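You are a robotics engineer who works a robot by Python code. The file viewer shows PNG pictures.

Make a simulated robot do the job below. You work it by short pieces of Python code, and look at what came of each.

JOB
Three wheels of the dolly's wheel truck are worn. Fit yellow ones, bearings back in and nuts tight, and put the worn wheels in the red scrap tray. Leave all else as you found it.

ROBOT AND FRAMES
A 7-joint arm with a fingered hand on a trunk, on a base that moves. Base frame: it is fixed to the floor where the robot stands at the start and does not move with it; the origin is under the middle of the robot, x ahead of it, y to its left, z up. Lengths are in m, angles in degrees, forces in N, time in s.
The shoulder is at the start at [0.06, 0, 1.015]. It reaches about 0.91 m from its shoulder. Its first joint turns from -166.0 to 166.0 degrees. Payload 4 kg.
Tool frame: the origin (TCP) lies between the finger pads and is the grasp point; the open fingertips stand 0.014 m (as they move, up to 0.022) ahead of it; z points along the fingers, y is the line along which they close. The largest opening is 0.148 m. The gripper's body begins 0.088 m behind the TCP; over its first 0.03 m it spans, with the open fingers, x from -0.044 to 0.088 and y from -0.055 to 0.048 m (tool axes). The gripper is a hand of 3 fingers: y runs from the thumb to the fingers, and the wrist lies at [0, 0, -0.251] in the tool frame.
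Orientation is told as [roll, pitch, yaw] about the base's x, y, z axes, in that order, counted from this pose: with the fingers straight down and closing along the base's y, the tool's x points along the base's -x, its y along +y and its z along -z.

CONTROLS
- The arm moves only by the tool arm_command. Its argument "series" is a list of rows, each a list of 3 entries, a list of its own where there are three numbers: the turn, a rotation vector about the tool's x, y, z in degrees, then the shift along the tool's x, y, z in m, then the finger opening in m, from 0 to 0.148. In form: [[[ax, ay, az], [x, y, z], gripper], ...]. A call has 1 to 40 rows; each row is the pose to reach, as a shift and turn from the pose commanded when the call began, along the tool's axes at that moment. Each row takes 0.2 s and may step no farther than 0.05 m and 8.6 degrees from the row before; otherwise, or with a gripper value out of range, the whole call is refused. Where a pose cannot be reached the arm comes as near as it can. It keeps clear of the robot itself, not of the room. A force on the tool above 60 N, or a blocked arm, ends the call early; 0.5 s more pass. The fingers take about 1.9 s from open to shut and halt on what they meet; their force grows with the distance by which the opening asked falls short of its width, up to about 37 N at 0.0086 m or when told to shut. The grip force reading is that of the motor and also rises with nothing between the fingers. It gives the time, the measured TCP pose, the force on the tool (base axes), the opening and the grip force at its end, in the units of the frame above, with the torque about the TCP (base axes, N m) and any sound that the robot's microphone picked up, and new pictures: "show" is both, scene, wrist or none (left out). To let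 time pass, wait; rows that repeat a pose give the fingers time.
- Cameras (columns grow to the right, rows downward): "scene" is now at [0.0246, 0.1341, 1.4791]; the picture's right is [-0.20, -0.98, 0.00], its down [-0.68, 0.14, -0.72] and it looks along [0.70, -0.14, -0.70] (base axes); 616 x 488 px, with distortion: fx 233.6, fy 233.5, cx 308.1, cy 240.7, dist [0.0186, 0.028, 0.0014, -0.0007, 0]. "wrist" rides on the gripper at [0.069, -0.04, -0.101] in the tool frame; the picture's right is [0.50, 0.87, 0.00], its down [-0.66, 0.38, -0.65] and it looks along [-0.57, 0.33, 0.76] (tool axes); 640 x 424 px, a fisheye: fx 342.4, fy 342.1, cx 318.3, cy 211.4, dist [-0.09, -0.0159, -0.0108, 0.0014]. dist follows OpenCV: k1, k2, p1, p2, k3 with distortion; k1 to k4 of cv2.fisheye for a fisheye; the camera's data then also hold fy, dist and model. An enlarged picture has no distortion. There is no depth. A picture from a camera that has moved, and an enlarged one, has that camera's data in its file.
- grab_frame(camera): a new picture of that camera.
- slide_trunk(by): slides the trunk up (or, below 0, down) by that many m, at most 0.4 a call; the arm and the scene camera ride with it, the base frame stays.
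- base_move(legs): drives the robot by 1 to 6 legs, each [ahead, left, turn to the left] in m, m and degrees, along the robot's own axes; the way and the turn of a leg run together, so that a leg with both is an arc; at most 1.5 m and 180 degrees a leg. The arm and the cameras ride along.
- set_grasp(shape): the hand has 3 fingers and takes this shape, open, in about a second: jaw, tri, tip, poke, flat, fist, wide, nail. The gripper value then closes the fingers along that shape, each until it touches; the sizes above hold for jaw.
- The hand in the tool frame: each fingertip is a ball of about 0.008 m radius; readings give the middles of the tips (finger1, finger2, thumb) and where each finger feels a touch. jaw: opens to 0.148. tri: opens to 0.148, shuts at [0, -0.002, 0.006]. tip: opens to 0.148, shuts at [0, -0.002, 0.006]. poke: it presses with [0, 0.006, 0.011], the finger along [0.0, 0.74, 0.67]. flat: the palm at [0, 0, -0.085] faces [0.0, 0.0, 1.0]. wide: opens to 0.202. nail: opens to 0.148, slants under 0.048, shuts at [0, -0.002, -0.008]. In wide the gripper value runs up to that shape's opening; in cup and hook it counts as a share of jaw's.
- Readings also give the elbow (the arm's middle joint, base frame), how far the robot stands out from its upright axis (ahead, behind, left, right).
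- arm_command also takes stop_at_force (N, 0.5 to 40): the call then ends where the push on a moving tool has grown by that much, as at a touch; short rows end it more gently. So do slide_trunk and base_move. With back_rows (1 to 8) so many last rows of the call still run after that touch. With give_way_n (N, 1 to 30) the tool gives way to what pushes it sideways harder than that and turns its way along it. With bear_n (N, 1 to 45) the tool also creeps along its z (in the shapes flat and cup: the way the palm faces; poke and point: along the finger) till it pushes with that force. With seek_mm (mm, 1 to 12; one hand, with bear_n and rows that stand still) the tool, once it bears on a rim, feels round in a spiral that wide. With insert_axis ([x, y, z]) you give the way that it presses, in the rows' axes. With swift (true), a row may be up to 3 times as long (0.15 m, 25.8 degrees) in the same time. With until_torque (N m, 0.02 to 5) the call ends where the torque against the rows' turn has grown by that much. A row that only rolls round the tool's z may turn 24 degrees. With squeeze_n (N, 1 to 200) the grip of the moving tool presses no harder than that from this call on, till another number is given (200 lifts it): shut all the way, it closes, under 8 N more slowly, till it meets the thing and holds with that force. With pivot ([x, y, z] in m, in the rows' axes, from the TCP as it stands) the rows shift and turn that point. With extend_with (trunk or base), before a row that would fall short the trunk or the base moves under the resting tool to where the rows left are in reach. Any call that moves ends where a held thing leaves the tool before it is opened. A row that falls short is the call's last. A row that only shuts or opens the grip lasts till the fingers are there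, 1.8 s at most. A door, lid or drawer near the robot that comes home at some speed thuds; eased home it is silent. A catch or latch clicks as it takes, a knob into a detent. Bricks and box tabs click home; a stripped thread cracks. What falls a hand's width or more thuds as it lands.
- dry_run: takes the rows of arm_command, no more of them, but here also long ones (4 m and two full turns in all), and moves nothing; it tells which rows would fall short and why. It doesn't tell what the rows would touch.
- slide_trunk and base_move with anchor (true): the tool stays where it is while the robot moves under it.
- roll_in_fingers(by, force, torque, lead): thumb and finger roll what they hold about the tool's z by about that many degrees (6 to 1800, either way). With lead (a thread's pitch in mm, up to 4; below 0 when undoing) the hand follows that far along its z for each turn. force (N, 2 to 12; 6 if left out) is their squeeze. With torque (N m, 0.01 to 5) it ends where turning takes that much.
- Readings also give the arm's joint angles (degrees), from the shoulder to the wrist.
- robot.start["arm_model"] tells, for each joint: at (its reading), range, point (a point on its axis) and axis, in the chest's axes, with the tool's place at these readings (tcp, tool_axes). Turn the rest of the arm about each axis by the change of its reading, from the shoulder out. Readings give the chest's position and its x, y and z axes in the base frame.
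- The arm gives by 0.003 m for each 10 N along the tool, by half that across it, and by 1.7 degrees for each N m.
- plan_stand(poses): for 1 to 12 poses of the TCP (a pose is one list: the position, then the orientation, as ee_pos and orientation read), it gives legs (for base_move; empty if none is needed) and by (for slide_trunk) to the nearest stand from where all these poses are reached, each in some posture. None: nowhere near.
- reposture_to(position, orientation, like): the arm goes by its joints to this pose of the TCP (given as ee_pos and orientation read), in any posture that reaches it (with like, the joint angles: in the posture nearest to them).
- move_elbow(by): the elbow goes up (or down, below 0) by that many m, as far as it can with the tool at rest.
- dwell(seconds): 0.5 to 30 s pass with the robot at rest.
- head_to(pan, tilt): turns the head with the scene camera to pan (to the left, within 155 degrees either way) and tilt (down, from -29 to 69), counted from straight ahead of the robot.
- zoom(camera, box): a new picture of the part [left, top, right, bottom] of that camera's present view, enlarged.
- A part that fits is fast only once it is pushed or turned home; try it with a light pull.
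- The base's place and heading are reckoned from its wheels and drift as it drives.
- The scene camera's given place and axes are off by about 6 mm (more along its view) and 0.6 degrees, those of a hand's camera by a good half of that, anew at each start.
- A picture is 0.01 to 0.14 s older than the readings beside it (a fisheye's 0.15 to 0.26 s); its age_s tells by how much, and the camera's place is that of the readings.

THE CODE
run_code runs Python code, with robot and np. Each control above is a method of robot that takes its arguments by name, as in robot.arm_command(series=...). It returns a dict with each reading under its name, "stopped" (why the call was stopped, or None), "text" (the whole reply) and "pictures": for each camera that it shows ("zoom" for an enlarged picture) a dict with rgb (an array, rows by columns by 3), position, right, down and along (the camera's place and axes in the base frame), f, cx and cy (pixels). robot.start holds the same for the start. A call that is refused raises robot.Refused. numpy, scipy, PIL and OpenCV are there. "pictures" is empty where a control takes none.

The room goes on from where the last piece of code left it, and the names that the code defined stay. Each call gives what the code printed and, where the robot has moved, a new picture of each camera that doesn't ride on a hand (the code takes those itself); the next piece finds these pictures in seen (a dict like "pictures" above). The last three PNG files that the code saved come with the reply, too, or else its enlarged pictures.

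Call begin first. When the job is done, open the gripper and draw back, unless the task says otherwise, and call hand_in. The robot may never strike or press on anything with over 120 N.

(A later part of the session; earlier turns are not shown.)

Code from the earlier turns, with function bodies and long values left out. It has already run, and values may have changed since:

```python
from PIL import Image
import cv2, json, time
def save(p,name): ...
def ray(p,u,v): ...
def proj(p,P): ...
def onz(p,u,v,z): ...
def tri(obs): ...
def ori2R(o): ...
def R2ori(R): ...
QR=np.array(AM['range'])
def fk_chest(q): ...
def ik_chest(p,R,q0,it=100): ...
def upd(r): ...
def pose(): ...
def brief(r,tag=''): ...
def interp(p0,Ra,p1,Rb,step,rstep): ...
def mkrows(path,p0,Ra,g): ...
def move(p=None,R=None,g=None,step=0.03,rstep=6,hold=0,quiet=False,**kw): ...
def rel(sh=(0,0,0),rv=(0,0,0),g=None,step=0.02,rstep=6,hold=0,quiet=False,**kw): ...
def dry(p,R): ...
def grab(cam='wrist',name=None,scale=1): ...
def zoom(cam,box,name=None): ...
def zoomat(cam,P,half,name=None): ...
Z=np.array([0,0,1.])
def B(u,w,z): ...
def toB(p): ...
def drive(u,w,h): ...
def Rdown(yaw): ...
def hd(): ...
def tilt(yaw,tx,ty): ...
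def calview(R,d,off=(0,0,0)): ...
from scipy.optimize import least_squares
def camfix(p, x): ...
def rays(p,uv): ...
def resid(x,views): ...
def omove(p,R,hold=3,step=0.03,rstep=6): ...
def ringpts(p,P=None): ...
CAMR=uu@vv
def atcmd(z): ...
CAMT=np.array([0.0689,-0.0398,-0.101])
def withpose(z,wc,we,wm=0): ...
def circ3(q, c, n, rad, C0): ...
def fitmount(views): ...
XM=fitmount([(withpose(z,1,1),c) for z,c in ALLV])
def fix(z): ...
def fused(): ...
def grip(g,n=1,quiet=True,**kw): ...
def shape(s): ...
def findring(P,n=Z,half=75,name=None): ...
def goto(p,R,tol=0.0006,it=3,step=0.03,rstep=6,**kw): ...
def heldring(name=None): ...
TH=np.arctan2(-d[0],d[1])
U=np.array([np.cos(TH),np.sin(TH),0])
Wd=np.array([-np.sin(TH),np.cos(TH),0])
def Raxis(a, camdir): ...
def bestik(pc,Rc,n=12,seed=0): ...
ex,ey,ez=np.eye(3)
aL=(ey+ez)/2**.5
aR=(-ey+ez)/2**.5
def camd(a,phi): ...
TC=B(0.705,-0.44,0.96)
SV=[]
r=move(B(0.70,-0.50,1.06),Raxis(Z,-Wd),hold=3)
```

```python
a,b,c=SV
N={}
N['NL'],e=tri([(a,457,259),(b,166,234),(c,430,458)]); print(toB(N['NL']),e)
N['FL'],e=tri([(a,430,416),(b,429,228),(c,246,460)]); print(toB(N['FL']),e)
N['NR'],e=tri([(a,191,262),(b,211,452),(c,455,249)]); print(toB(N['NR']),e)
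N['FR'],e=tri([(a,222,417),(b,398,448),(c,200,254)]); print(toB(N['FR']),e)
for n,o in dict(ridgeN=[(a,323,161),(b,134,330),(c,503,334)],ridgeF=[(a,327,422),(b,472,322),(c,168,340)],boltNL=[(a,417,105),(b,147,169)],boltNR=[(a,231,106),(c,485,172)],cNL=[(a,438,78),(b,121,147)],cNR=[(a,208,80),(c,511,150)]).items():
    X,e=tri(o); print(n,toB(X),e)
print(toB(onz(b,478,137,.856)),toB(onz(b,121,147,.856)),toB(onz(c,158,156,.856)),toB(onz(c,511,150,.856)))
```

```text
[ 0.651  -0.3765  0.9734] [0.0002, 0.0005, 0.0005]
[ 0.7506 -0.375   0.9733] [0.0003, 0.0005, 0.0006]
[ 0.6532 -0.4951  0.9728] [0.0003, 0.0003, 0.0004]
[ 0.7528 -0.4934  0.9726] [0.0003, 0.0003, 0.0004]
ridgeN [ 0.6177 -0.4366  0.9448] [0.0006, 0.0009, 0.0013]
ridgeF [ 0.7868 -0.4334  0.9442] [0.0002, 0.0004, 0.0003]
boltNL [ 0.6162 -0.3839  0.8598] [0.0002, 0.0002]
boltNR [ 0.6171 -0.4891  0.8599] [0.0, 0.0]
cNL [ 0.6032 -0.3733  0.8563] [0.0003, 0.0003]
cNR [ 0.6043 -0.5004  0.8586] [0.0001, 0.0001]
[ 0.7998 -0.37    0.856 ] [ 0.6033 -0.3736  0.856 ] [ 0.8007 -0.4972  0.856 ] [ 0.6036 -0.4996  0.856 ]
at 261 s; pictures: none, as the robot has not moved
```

```python
tht=TH+np.radians(0.92); Ut=np.array([np.cos(tht),np.sin(tht),0]); Wt=np.array([-np.sin(tht),np.cos(tht),0])
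cen=np.mean(list(N.values()),0); ON=cen-Ut*0.05-Z*0.05925; OF=ON+Ut*0.1
AXL={'NL':(ON,(Wt+Z)/2**.5),'FL':(OF,(Wt+Z)/2**.5),'NR':(ON,(-Wt+Z)/2**.5),'FR':(OF,(-Wt+Z)/2**.5)}
def circ(C,n,r,k=60):
    e1=np.cross(n,Ut if abs(n@Ut)<0.9 else Z); e1/=np.linalg.norm(e1); e2=np.cross(n,e1); t=np.linspace(0,2*np.pi,k)
    return C+r*(np.outer(np.cos(t),e1)+np.outer(np.sin(t),e2))
def overlay(q,circles,name=None,lines=(),sc=1.5,col=(0,255,0)):
    im=cv2.resize(q['rgb'],None,fx=sc,fy=sc,interpolation=cv2.INTER_CUBIC)
    for C,n,r in circles:
        uv=(proj(q,circ(C,n,r))+0.5)*sc-0.5; cv2.polylines(im,[(uv*16).astype(np.int32)],True,col,1,cv2.LINE_AA,4)
    for P in lines:
        uv=(proj(q,P)+0.5)*sc-0.5; cv2.polylines(im,[(uv*16).astype(np.int32)],False,(255,0,255),1,cv2.LINE_AA,4)
    if name: Image.fromarray(im).save(name)
    return im
def sr(q,u,v,k):
    # (s, lateral distance) of the ray's closest approach to axle k
    O,a=AXL[k]; o,d=ray(q,u,v); m=np.cross(a,d); m/=np.linalg.norm(m)
    t=np.linalg.solve(np.array([a,-d,m]).T,o-O); return round(t[0]*1000,1),round(t[2]*1000,1)
print(toB(onz(a,261,141,0.9139)),toB(onz(a,386,137,0.9139)))
r=move(B(0.70,-0.44,1.08),Raxis(Z,-U),quiet=True)
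r=move(B(0.66,-0.385,1.05),Raxis(Z,Wd),hold=3)
O,ax=AXL['NR']
P1=fix(zoomat('wrist',O+ax*0.055,55)); overlay(P1,[],'z1.png',lines=[[O+ax*0.01,O+ax*0.1]],sc=1)
O,ax=AXL['FR']
P2=fix(zoomat('wrist',O+ax*0.055,55)); overlay(P2,[],'z2.png',lines=[[O+ax*0.01,O+ax*0.1]],sc=1)
overlay(a,[(O+ax*s,ax,r) for O,ax in AXL.values() for s,r in [(0.0838,0.0143),(0.066,0.0275),(0.036,0.0275)]],'z3.png')
```

```text
[ 0.6194 -0.467   0.9139] [ 0.6172 -0.4058  0.9139]
 t 267.7 p [0.756, -0.1026, 1.0488] o [0.1, 0.3, -97.6] F [-0.14, 0.17, 0.02] M [0.01, -0.02, 0.0] w 0.1477 gf 0.1 q [-24.8, 16.0, -25.3, 105.3, 8.0, 60.2, 29.8]  
    ["joints allow a turn about the tool's z of: [190.0, -210.0]"]
at 268 s; pictures: scene, z1.png, z2.png, z3.png
```

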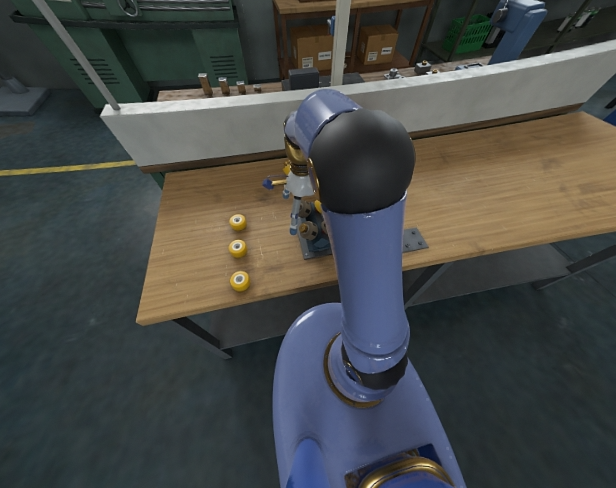

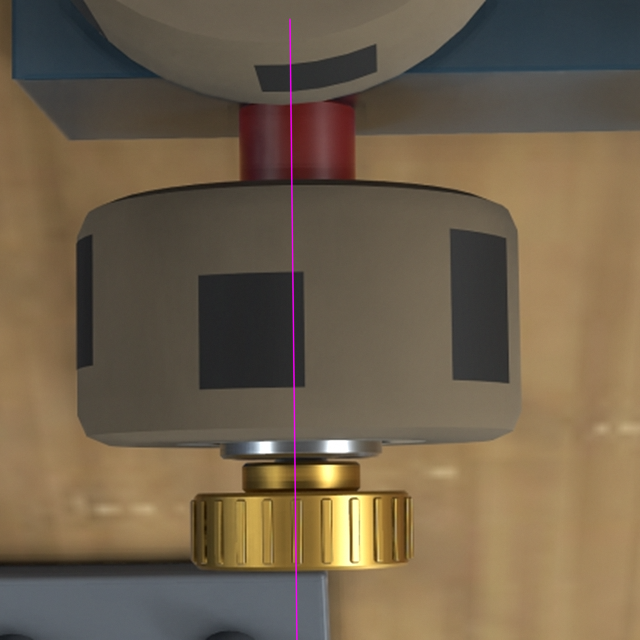

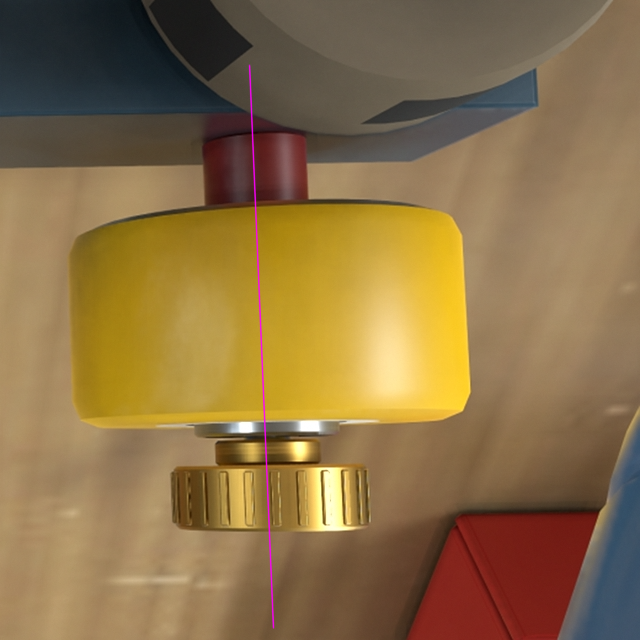

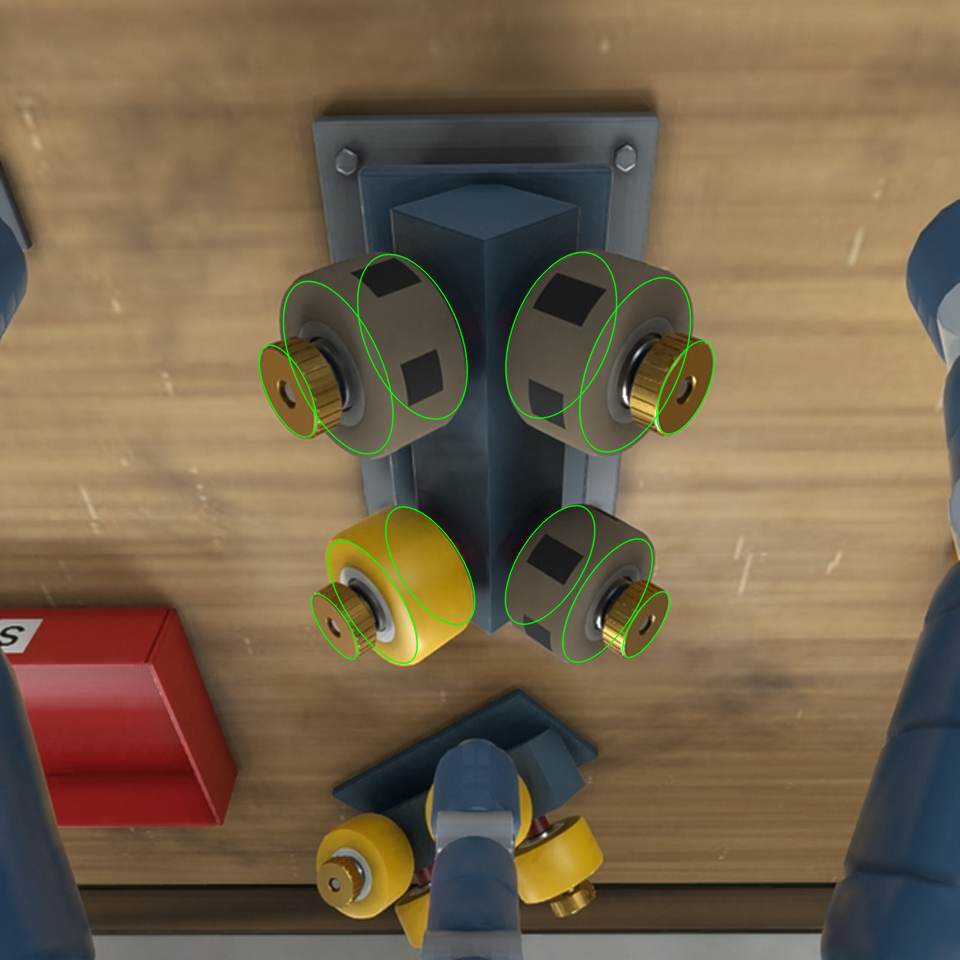

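```python
for n,(u,v) in dict(nutTopL=(192,566),nutTopR=(414,565),nutBotL=(191,494),collarTopL=(243,491),collarBotL=(243,464),collarR=(360,464),brgTopL=(220,456),brgTopR=(382,455),brgBotL=(220,443),whTopL=(84,436),whL=(77,425),whR=(521,422),whBotL=(77,228),whBot2=(88,210),spL=(240,150),spR=(355,150)).items(): print(n,sr(P1,u,v,'NR'))
for n,(u,v) in dict(nutTopL=(173,527),nutTopR=(371,523),brgTopL=(195,435),brgTopR=(339,433),whTopL=(80,423),whL=(73,412),whR=(470,398),whBotL=(69,258),spBase=(203,147)).items(): print(n,sr(P2,u,v,'FR'))
r=move(B(0.62,-0.50,1.08),Raxis(Z,-U),quiet=True)
r=move(B(0.585,-0.72,1.02),Raxis(Z,-U),quiet=True)
r=move(B(0.575,-0.725,0.93),Raxis(Z,-U),hold=3)
PC=B(0.605,-0.725,0.865)
G1=fix(zoomat('wrist',PC,190,'z1.png'))
r=move(B(0.60,-0.70,0.93),Raxis(Z,Wd),hold=3)
G2=fix(zoomat('wrist',PC,190,'z2.png'))
```

```text
nutTopL (np.float64(84.1), np.float64(-13.8))
nutTopR (np.float64(84.4), np.float64(15.8))
nutBotL (np.float64(74.6), np.float64(-13.9))
collarTopL (np.float64(74.3), np.float64(-6.9))
collarBotL (np.float64(70.7), np.float64(-6.9))
collarR (np.float64(70.9), np.float64(8.8))
brgTopL (np.float64(69.6), np.float64(-10.0))
brgTopR (np.float64(69.7), np.float64(11.8))
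brgBotL (np.float64(67.8), np.float64(-9.9))
whTopL (np.float64(66.7), np.float64(-27.9))
whL (np.float64(65.3), np.float64(-28.9))
whR (np.float64(65.6), np.float64(30.4))
whBotL (np.float64(39.0), np.float64(-28.8))
whBot2 (np.float64(36.6), np.float64(-27.4))
spL (np.float64(28.2), np.float64(-6.9))
spR (np.float64(28.3), np.float64(8.7))
nutTopL (np.float64(84.2), np.float64(-14.5))
nutTopR (np.float64(83.7), np.float64(15.0))
brgTopL (np.float64(69.6), np.float64(-10.6))
brgTopR (np.float64(69.7), np.float64(11.0))
whTopL (np.float64(67.3), np.float64(-28.5))
whL (np.float64(65.5), np.float64(-29.5))
whR (np.float64(64.8), np.float64(29.7))
whBotL (np.float64(40.2), np.float64(-29.4))
spBase (np.float64(22.9), np.float64(-7.6))
 t 274.9 p [0.8061, -0.4493, 0.9291] o [-0.1, 0.0, -7.6] F [0.03, 0.16, -0.26] M [-0.01, -0.01, 0.01] w 0.1477 gf 0.0 q [25.0, 30.9, -24.6, 108.4, 17.7, 44.4, -115.9]  
    ["joints allow a turn about the tool's z of: [330.0, -120.0]"]
 t 278.6 p [0.8247, -0.4195, 0.929] o [-0.1, -0.2, -97.4] F [0.21, 0.02, -0.02] M [0.03, -0.01, -0.01] w 0.1477 gf 0.0 q [5.4, 38.3, -45.8, 106.5, 35.2, 50.3, -35.4]  
    ["joints allow a turn about the tool's z of: [230.0, -210.0]"]
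at 279 s; pictures: scene, z1.png, z2.png
```

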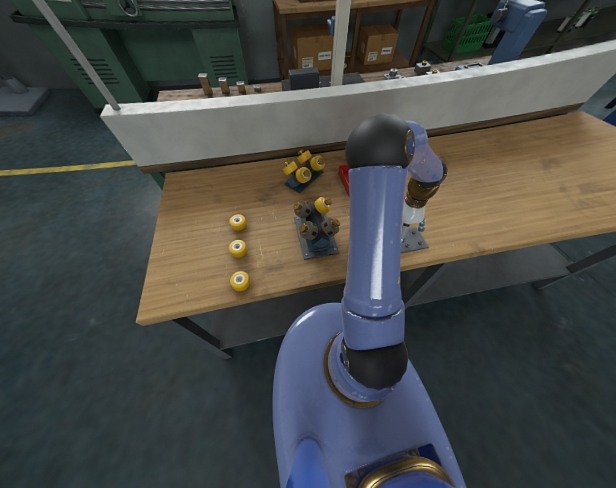

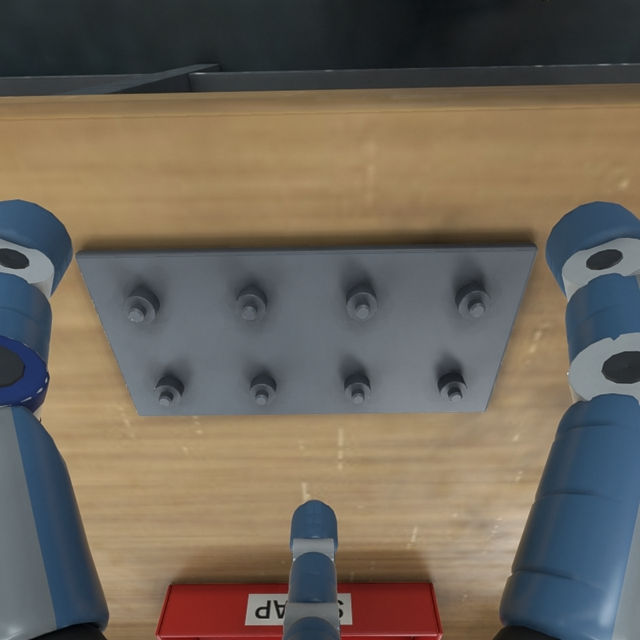

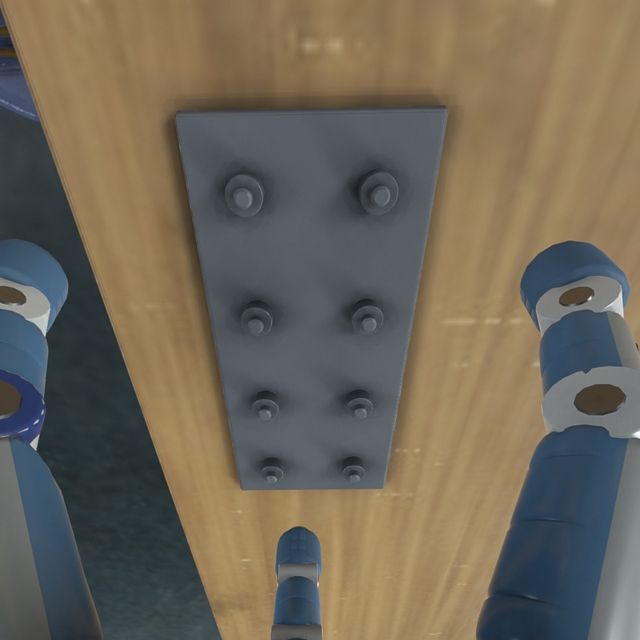

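```python
PEG={}
for n,(p1,p2) in {'n0':((477,309),(243,199)),'n1':((362,312),(255,326)),'n2':((249,314),(264,413)),'n3':((135,316),(271,477)),'f0':((455,397),(380,196)),'f1':((358,398),(369,325)),'f2':((261,400),(361,412)),'f3':((164,402),(354,477))}.items():
    PEG[n],e=tri([(G1,*p1),(G2,*p2)]); print(n,toB(PEG[n]),e)
print(toB(tri([(G1,537,246),(G2,176,113)])[0]))
G3=fix(zoomat('wrist',PEG['n2']-Z*0.005,53,'z1.png'))
```

```text
n0 [ 0.5821 -0.6531  0.8662] [0.0004, 0.0004]
n1 [ 0.5829 -0.7029  0.8669] [0.0, 0.0]
n2 [ 0.5839 -0.7523  0.8666] [0.0002, 0.0002]
n3 [ 0.5851 -0.8028  0.8657] [0.0006, 0.0006]
f0 [ 0.6318 -0.6522  0.8666] [0.0, 0.0]
f1 [ 0.633  -0.7021  0.8666] [0.0004, 0.0004]
f2 [ 0.6344 -0.7518  0.8659] [0.0001, 0.0001]
f3 [ 0.6351 -0.8019  0.8663] [0.0005, 0.0005]
[ 0.5594 -0.6292  0.8528]
at 279 s; pictures: z1.png
```

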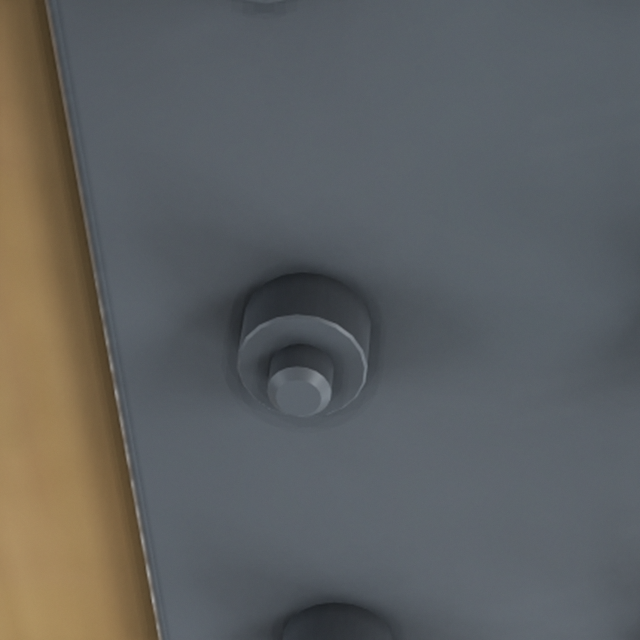

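```python
def camdir(a,phi):
    up=np.cross(a,Ut); up=up*np.sign(up[2]); return -Ut*np.cos(np.radians(phi))+up*np.sin(np.radians(phi))
def RA(k,phi): a=AXL[k][1]; return Raxis(a,camdir(a,phi))
def PA(k,s): O,a=AXL[k]; return O+a*s
def repost(p,R,like):
    r=upd(robot.reposture_to(position=[float(x) for x in p],orientation=[float(x) for x in R2ori(R)],like=[float(x) for x in like])); brief(r); return r
r=move(B(0.60,-0.68,1.10),Raxis(Z,-U),quiet=True)
r=repost(PA('NR',0.22),RA('NR',60),[62,42,42,95,18,70,-34])
grip(0.05,2)
goto(PA('NR',0.115),RA('NR',60))
q=fix(zoomat('wrist',PA('NR',0.08),80))
def stack(k,nut=0): O,a=AXL[k]; return [(O+a*(0.084+nut),a,0.0143),(O+a*(0.084+nut),a,0.0045),(O+a*0.0675,a,0.0168),(O+a*0.0655,a,0.0296)]
overlay(q,stack('NR'),'z1.png')
zoomat('scene',PA('NR',0.09),50,'z2.png');
```

```text
t 284.3 p [0.8309, -0.2976, 1.0703] o [0.1, 44.7, -66.6] F [-0.4, 0.1, -0.1] M [0.03, -0.01, -0.01] w 0.1477 gf 0.1 q [66.6, 41.8, 38.7, 81.0, 13.9, 87.5, -31.6]  
goto err [ 0.4804 -1.0753 -0.1584] [-0.0463 -0.1153 -0.3848] q [64.5, 42.6, 40.5, 97.1, 14.9, 69.5, -32.5]
at 290 s; pictures: scene, z1.png, z2.png
```

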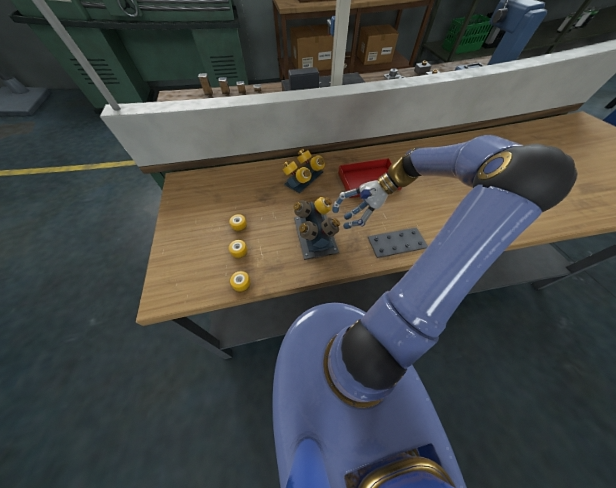

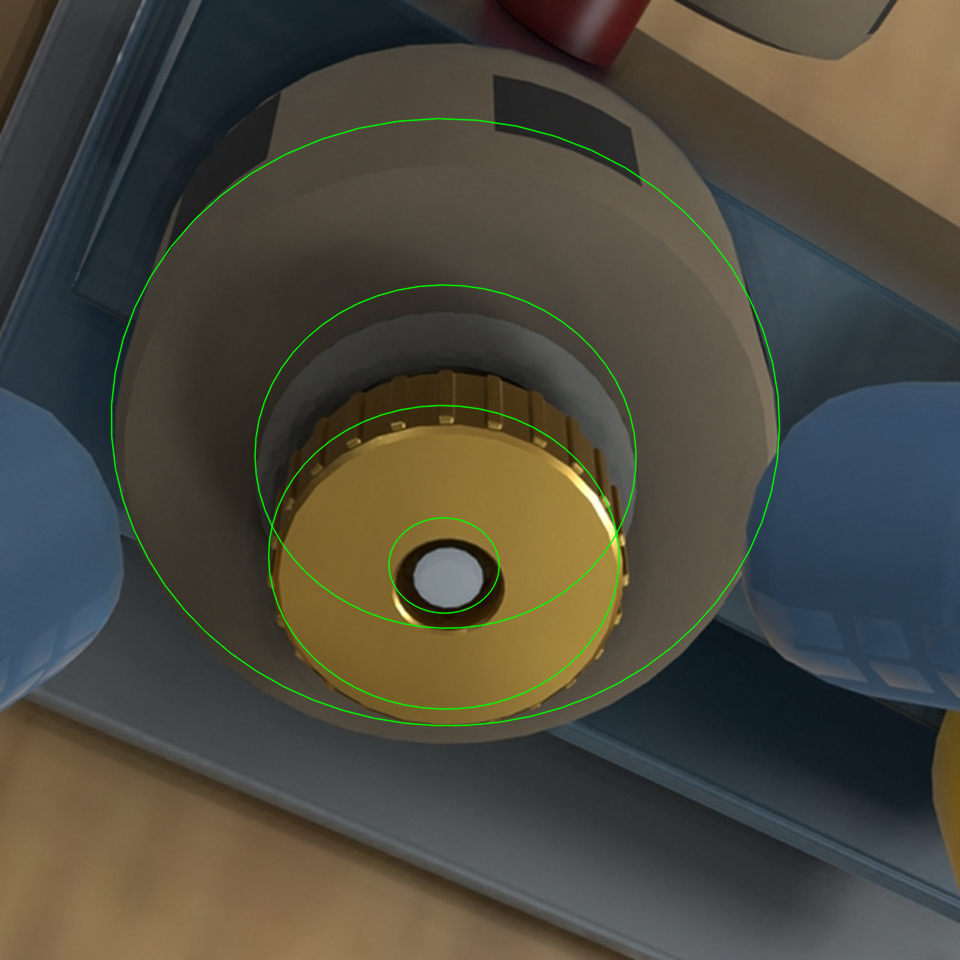

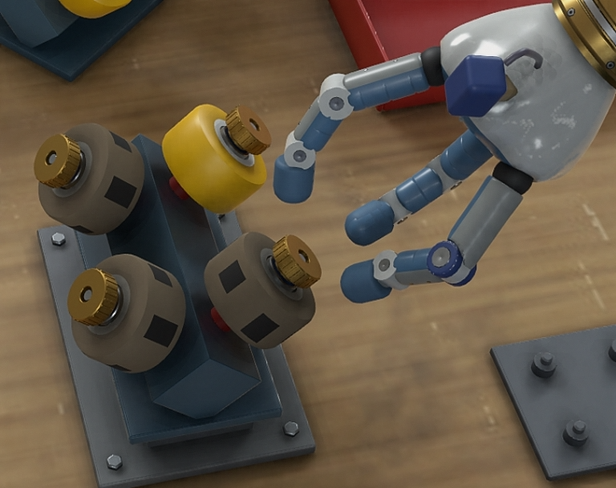

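```python
from scipy.ndimage import map_coordinates, gaussian_filter, gaussian_filter1d
def toolcam(z):
    # the picture with its camera placed in the tool frame
    q=dict(z); q['position']=CAMT.copy(); q['right'],q['down'],q['along']=CAMR.T; return camfix(q,XM)
def basis(n):
    e1=np.cross(n,[0.3,0.5,0.81]); e1/=np.linalg.norm(e1); return e1,np.cross(n,e1)
def scan(q,C,n,r0,r1,mode='first',thr=4,k=90):
    im=gaussian_filter(q['rgb'].astype(float),(0.9,0.9,0)); e1,e2=basis(n); out=[]
    for t in np.linspace(0,2*np.pi,k,endpoint=False):
        d=e1*np.cos(t)+e2*np.sin(t); a,b=proj(q,[C+d*r0,C+d*r1]); L=np.linalg.norm(b-a); m=max(int(L*2),6)
        uv=a+np.outer(np.linspace(0,1,m),b-a)
        if uv.min()<1 or uv[:,0].max()>im.shape[1]-2 or uv[:,1].max()>im.shape[0]-2: continue
        v=np.stack([map_coordinates(im[...,c],[uv[:,1],uv[:,0]],order=1) for c in range(3)],1)
        g=np.linalg.norm(np.gradient(v,axis=0),axis=1)*(m-1)/L
        if mode=='first':
            i=np.argmax(g>thr)
            if g[i]<=thr: continue
            while i+1<m and g[i+1]>g[i]: i+=1
        else:
            i=np.argmax(g)
            if g[i]<thr: continue
        if 0<i<m-1: out.append(uv[i])
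    return np.array(out)
def fitc(q,uv,n,C0,rad=None,plane=False):
    # plane: keep the plane of C0, fit the radius; else keep the radius
    o,d=rays(q,uv); e1,e2=basis(n)
    def un(x): return (C0+e1*x[0]+e2*x[1],rad+x[2]) if plane else (C0+e1*x[0]+e2*x[1]+n*x[2],rad)
    def f(x):
        C,r=un(x/1000); P=o+d*(((C-o)@n)/(d@n))[:,None]; return (np.linalg.norm(P-C,axis=1)-r)*1000
    s=least_squares(f,np.zeros(3),loss='soft_l1',f_scale=0.1); s=least_squares(f,s.x,loss='cauchy',f_scale=0.06)
    C,r=un(s.x/1000); return C,r,float(np.mean(np.abs(s.fun)<0.12))
def show(q,circles,pts,name,sc=1.5):
    im=overlay(q,circles,sc=sc)
    for u,v in pts: cv2.circle(im,(int((u+.5)*sc),int((v+.5)*sc)),1,(255,0,0),-1)
    Image.fromarray(im).save(name)
def nutface(q,C,n,plane=True,rad=0.0139):
    for it in range(3):
        uv=scan(q,C,n,0.008,0.017,'first',3.0); C,r,f=fitc(q,uv,n,C,rad,plane)
    return C,r,f,uv
O,ax=AXL['NR']
C,rr,f,uv=nutface(q,PA('NR',0.084),ax); print((C-PA('NR',0.084))*1000,rr,f,q['tR'].T@(C-q['tp']))
show(q,[(C,ax,rr)],uv,'z1.png')
for qq in SV:
    for k in AXL:
        if (PA(k,0.084)-qq['position'])@AXL[k][1]<-0.08:
            C,rr,f,uv=nutface(qq,PA(k,0.084),AXL[k][1]); print(k,toB(C-PA(k,0.084))*1000,rr,f)
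```

```text
[ 1.6204 -0.5308 -1.1296] 0.013906704070124485 0.9777777777777777 [-0.0006  0.0011  0.0317]
NL [ 0.4471 -0.1486  0.1557] 0.013667972827373578 0.45555555555555555
FL [-0.0103  0.0317 -0.0318] 0.01387846499382484 0.22784810126582278
NR [ 0.8435 -0.3441 -0.3576] 0.013790539514811096 0.35555555555555557
FR [ 0.8144 -0.3141 -0.3271] 0.013732229332939248 0.28205128205128205
NL [ 0.9744 -0.197   0.2127] 0.01366346866233069 0.43333333333333335
FL [ 0.1176  0.186  -0.1841] 0.013914193236052646 0.43333333333333335
NR [-0.0333 -0.1652 -0.1647] 0.013930934349908454 0.34444444444444444
FR [-0.8391  0.1666  0.18  ] 0.013724783337191388 0.5777777777777777
at 290 s; pictures: z1.png
```

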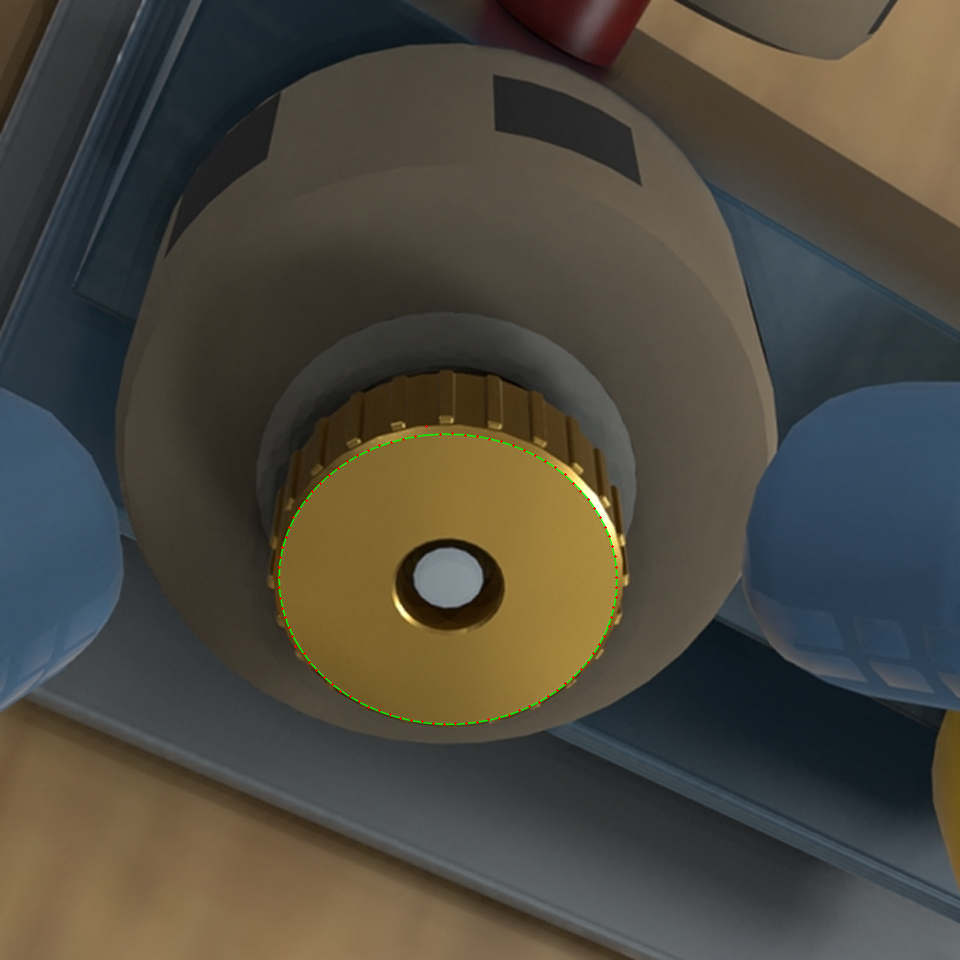

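```python
EZ=np.array([0,0,1.])
RFACE=0.0139
def tzoom(Pt,half,name=None):
    f=toolcam(grab()); u,v=proj(f,Pt)[0]; hv=half*424/640
    u=np.clip(u,half,640-half); v=np.clip(v,hv,424-hv)
    z=zoom('wrist',[u-half,v-hv,u+half,v+hv],name); return toolcam(z),fix(z)
def seenut(Pt,name=None):
    t,q=tzoom(Pt,70); C=np.array(Pt,float)
    C,r,f,uv=nutface(t,C,EZ,True,RFACE)
    C,r,f,uv=nutface(t,C,EZ,False,RFACE)
    if name: show(t,[(C,EZ,r)],uv,name)
    return C,f,q['tp']+q['tR']@C
def inA(k,P):
    O,a=AXL[k]; d=P-O; up=np.cross(a,Ut); up*=np.sign(up[2]); return np.array([d@Ut,d@up,d@a])*1000
C=np.array([-0.0006,0.0011,0.0317])
for d in [None,(0.0005,0,0),(0.0005,0,0),(-0.001,0,0),(0,0.001,0),(0,-0.0005,0),(0,0,0.005),(0,0,0.005)]:
    if d is not None: rel(d,hold=2,quiet=True); C=C-np.array(d)
    C,f,P=seenut(C); print(d,C*1000,round(f,2),inA('NR',P))
save(grab(),'w.png')
```

```text
None [-0.7178  1.101  31.9785] 0.97 [ 1.2995 -1.7161 83.7503]
(0.0005, 0, 0) [-0.9756  0.943  32.3223] 0.97 [ 0.1042  0.0867 83.8953]
(0.0005, 0, 0) [-1.7621  1.8562 32.9375] 0.98 [ 1.6047 -0.4606 82.8851]
(-0.001, 0, 0) [ 0.47    2.0762 32.1907] 0.98 [ 1.6376  0.1274 82.3701]
(0, 0.001, 0) [-0.0386  1.8484 31.9015] 0.99 [ 1.4139 -0.4219 82.668 ]
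(0, -0.0005, 0) [-0.0267  1.8572 31.8608] 0.97 [-0.4169  0.4238 84.0104]
(0, 0, 0.005) [-1.298   1.7341 26.9833] 0.97 [-0.3392 -0.9015 83.0149]
(0, 0, 0.005) [-1.1918  2.1812 22.5753] 0.98 [ 1.0132 -0.4231 83.5161]
at 295 s; pictures: scene, w.png
```

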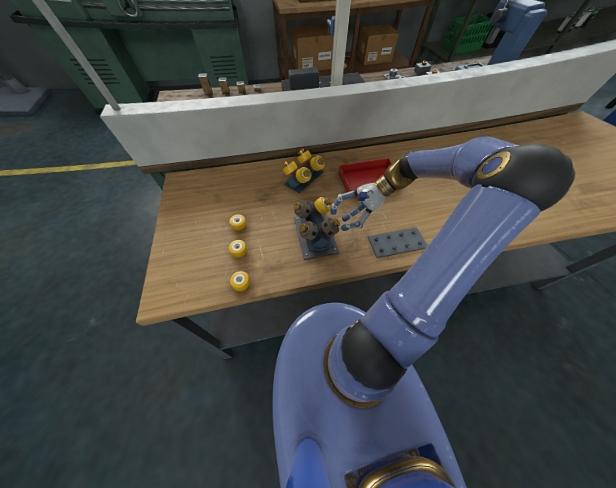

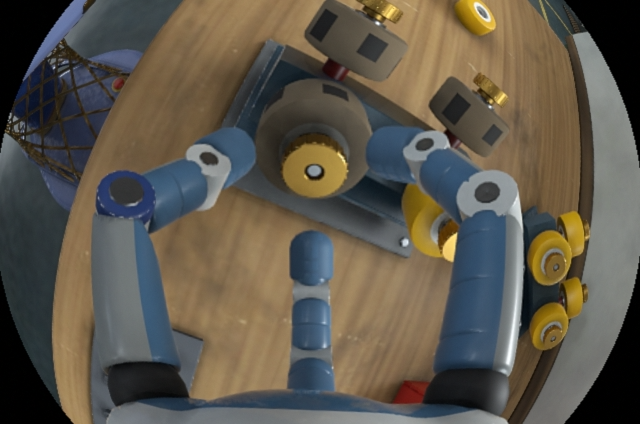

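```python
def servo(see,C,T,tol=0.0005,it=5,gain=0.8,zt=0.0007):
    T=np.array(T,float)
    for k in range(it+1):
        C,f,P=see(C); e=C-T; print('   see',C*1000,round(f,2))
        assert f>0.35,'poor fit'
        if (np.linalg.norm(e[:2])<tol and abs(e[2])<zt) or k==it: break
        d=e*(gain if np.linalg.norm(e)<0.003 else 1.0)
        rel(d,step=0.005,hold=2,quiet=True); C=C-d
    return C,P
grip(0.045,2)
C,P=servo(seenut,C,(0,0.0004,0.012),it=1)
C,P=servo(seenut,C,(0,0.0004,0.001))
print(inA('NR',P))
zoomat('scene',PA('NR',0.08),50,'z2.png')
r=grip(0.0,3,quiet=False,squeeze_n=6)
C,f,P=seenut(C,'z1.png'); print(C*1000,f)
```

```text
see [-0.8579  1.9984 22.2613] 0.86
   see [ 0.7197  0.3655 12.497 ] 0.97
   see [ 0.7482  0.346  12.4531] 0.97
   see [-0.5145  0.8404 -0.2397] 0.97
   see [-0.1016  0.164   1.5759] 0.94
[ 1.7872 -0.8676 83.775 ]
 t 300.2 p [0.795, -0.2094, 0.974] o [0.1, 45.0, -66.9] F [-0.24, 0.16, -0.04] M [0.01, -0.02, 0.03] w 0.0254 gf 4.1 q [62.8, 43.8, 40.3, 100.3, 15.3, 64.6, -32.8]  
    ['touch: [[0.012, 0.0062, 0.0065], [-0.0131, 0.0068, 0.0066], [-0.0001, -0.0146, 0.006]]', "joints allow a turn about the tool's z of: [230.0, -200.0]"]
   tips [[0.017, 0.0101, 0.0057], [-0.0175, 0.0098, 0.006], [-0.0004, -0.0207, 0.006]]
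[-0.2643  0.1069  1.4183] 0.9666666666666667
at 300 s; pictures: scene, z2.png, z1.png
```

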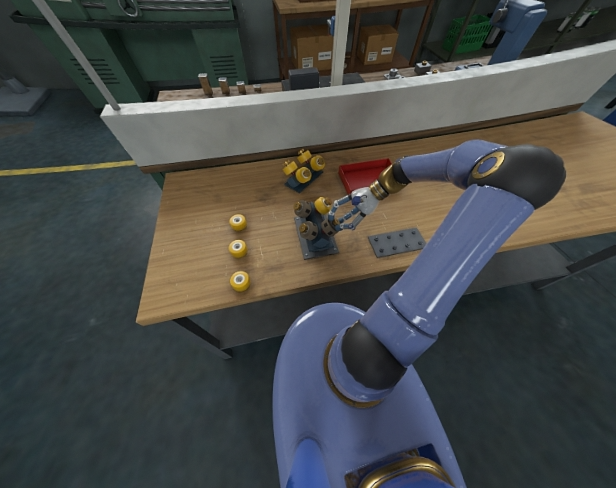

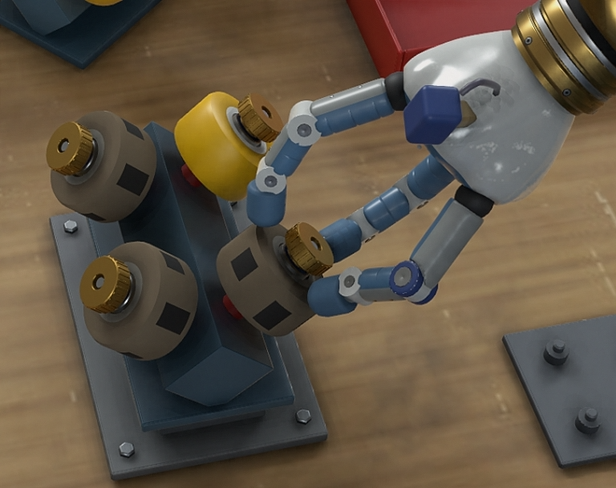

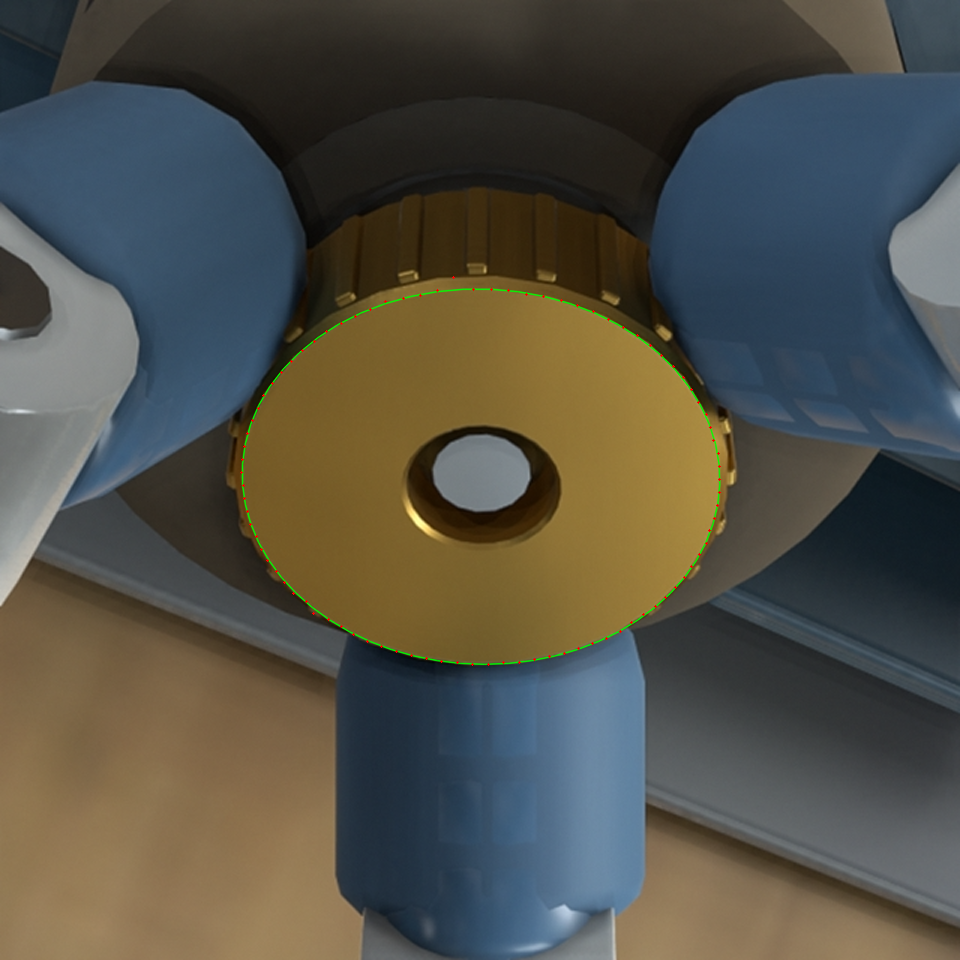

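```python
def axF(r):
    R=ori2R(r['orientation']); return R.T@np.array(r.get('mean force',r['contact_force'])),R.T@np.array(r['moment'])
r=grip(0.0,3,quiet=False,squeeze_n=20)
t0,_=tzoom(C,70)
for k in range(8):
    r=rel((0,0,0),(0,0,-1.5),hold=2,quiet=True); F,M=axF(r); print(k,F.round(1),M.round(3),r['grasp_force'],r['width'],r['joint angles'][6])
t1,_=tzoom(C,70)
Image.fromarray(np.hstack([t0['rgb'],t1['rgb']])).save('z1.png')
```

```text
t 301.0 p [0.7941, -0.2085, 0.9745] o [0.1, 45.0, -67.0] F [-0.51, 1.16, 0.2] M [0.05, 0.05, -0.03] w 0.025 gf 13.4 q [62.8, 43.8, 40.3, 100.3, 15.3, 64.6, -32.8]  
    ['touch: [[0.0123, 0.0067, 0.0055], [-0.0128, 0.0071, 0.0051], [0.0, -0.0144, 0.0052]]', "joints allow a turn about the tool's z of: [230.0, -200.0]"]
   tips [[0.0168, 0.0104, 0.0061], [-0.017, 0.0094, 0.0054], [0.0003, -0.0192, 0.0051]]
0 [1.9 0.7 1.4] [0.012 0.061 0.042] 20.4 0.0247 -33.8
1 [2.  1.2 1.7] [-0.004  0.042  0.069] 20.2 0.0247 -35.1
2 [1.8 0.8 2.1] [-0.014  0.049  0.103] 20.7 0.0247 -36.3
3 [2.3 1.1 2.5] [-0.009  0.039  0.136] 19.5 0.0247 -37.1
4 [1.8 0.7 2.2] [0.02  0.028 0.207] 20.7 0.0247 -38.6
5 [2.1 1.4 1.1] [-0.053  0.036  0.221] 19.5 0.0246 -39.6
6 [2.3 0.1 1.4] [0.046 0.03  0.306] 20.1 0.0247 -40.9
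7 [-1.1 -6.2 -1.2] [0.103 0.037 0.051] 20.2 0.0209 -42.7
at 307 s; pictures: scene, z1.png
```

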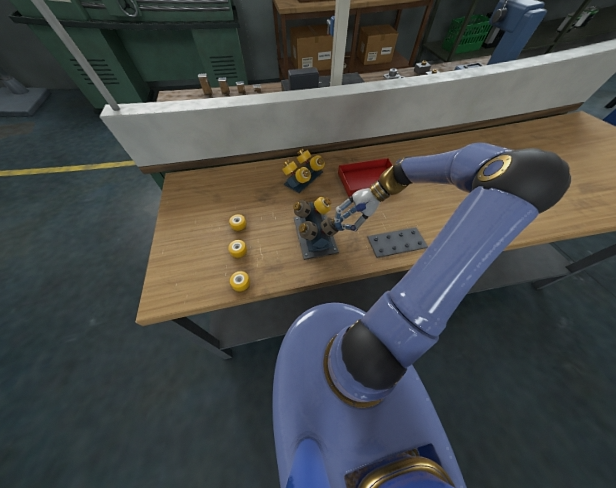

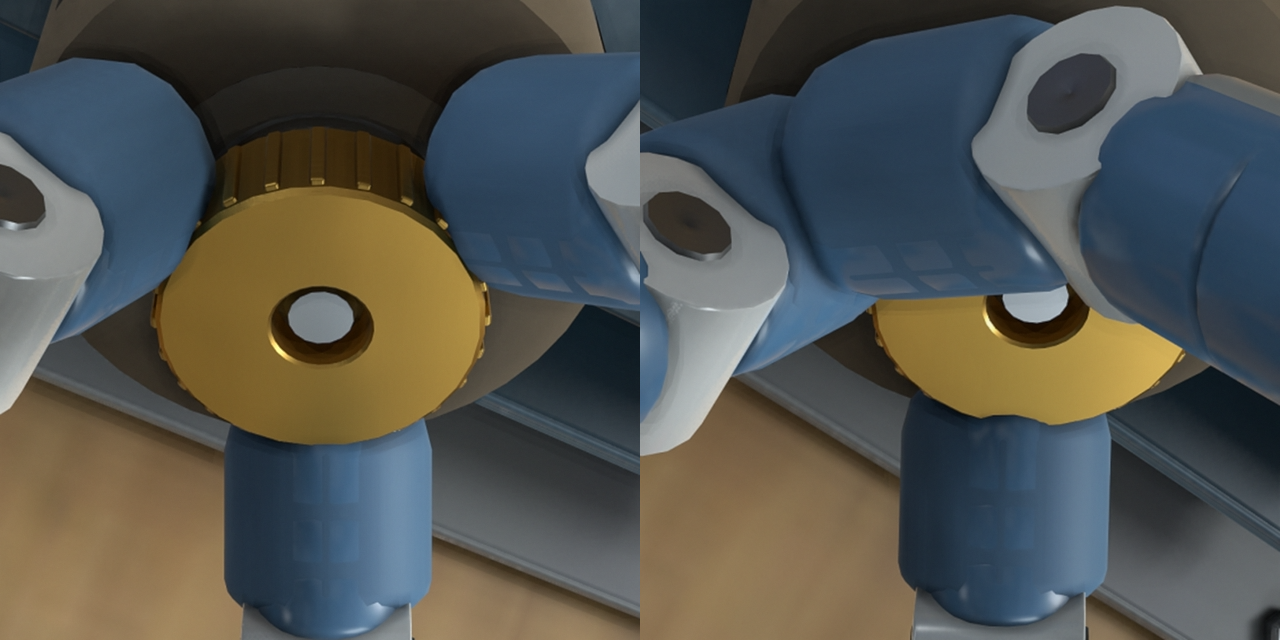

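```python
print(r['fingertips'],r.get('touch'))
r=grip(0.045,3,quiet=False)
r=rel((0,0,0),(0,0,12),hold=2)
C,f,P=seenut(np.array([0,0,0.0014]),'z1.png'); print(C*1000,f,inA('NR',P))
zoomat('scene',PA('NR',0.08),50,'z2.png');
```

```text
[[0.0098, -0.0121, -0.0036], [-0.0143, 0.0122, 0.005], [0.0003, -0.0143, 0.0042]] [[0.0055, -0.0109, 0.0004], [-0.0091, 0.0105, 0.0052], None]
 t 310.4 p [0.7895, -0.2156, 0.9691] o [10.6, 43.6, -51.1] F [-1.01, -4.15, -0.62] M [0.0, -0.02, 0.04] w 0.045 gf 0.1 q [64.7, 45.1, 42.5, 100.4, 12.4, 64.6, -42.8]  
    ["joints allow a turn about the tool's z of: [240.0, -190.0]"]
   tips [[0.0257, 0.0155, 0.0058], [-0.0268, 0.0146, 0.0057], [-0.0002, -0.0297, 0.0054]]
 t 311.3 p [0.7927, -0.2087, 0.9738] o [-0.3, 44.9, -66.8] F [0.4, 0.17, 0.37] M [0.02, 0.01, 0.0] w 0.0454 gf 0.0 q [62.4, 43.8, 39.9, 100.0, 15.3, 65.0, -33.0]  
    ["joints allow a turn about the tool's z of: [230.0, -200.0]"]
[0.2993 0.8075 1.0758] 0.9555555555555556 [ 0.7774 -0.8084 83.3499]
at 311 s; pictures: scene, z1.png, z2.png
```

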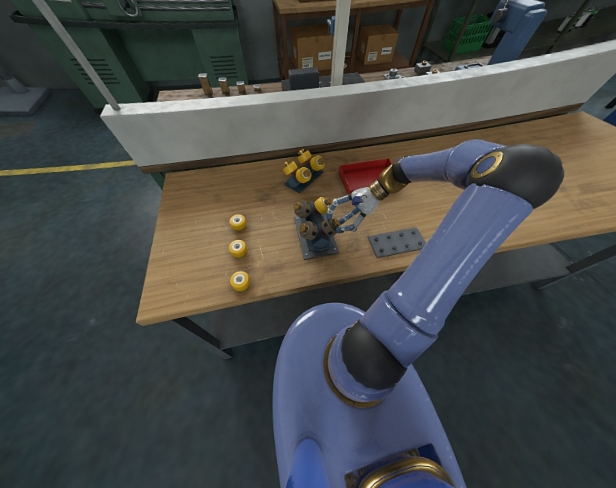

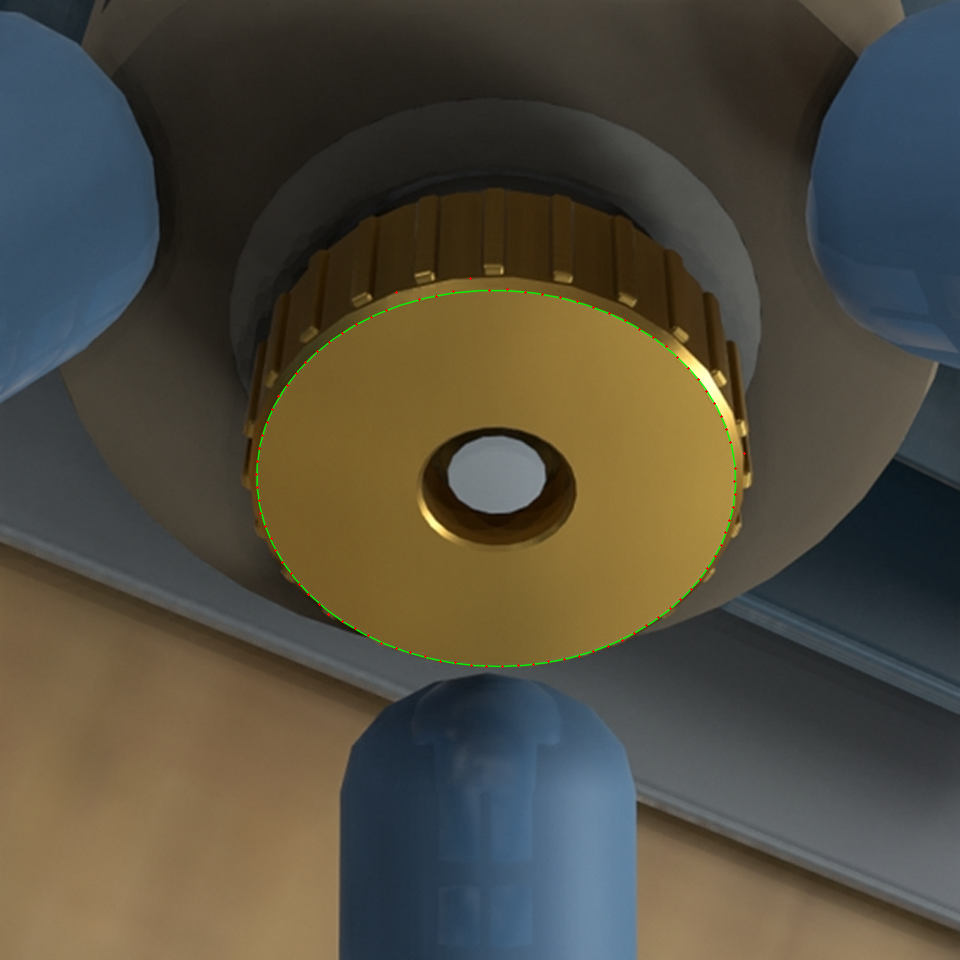

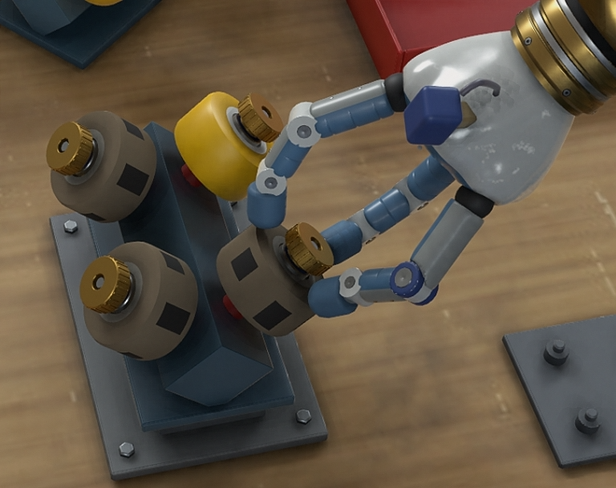

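```python
C,P=servo(seenut,C,(0,0.0,-0.0003),it=3)
r=grip(0.034,2,squeeze_n=200)
r=upd(robot.roll_in_fingers(by=-60,force=10)); brief(r); print(r['fingertips'])
C,f,P=seenut(C,'z1.png'); print(C*1000,f,inA('NR',P))
```

```text
see [0.3793 0.7848 0.9408] 0.93
   see [0.0786 0.4417 0.0491] 0.96
 t 333.5 p [0.792, -0.2069, 0.9714] o [18.6, 41.6, -40.1] F [-0.74, 0.2, 0.04] M [-0.01, -0.03, -0.01] w 0.0341 gf 0.1 q [63.0, 44.2, 40.9, 100.3, 14.6, 64.4, -52.0]  
    ['fingers rolled: -60.0', 'strokes: 3']
[[0.0179, 0.0144, 0.0039], [-0.0208, 0.007, 0.0036], [-0.0001, -0.0219, 0.0043]]
[ 0.071   0.6829 -0.6168] 0.9777777777777777 [ 1.0884  0.3212 82.5645]
at 334 s; pictures: scene, z1.png
```

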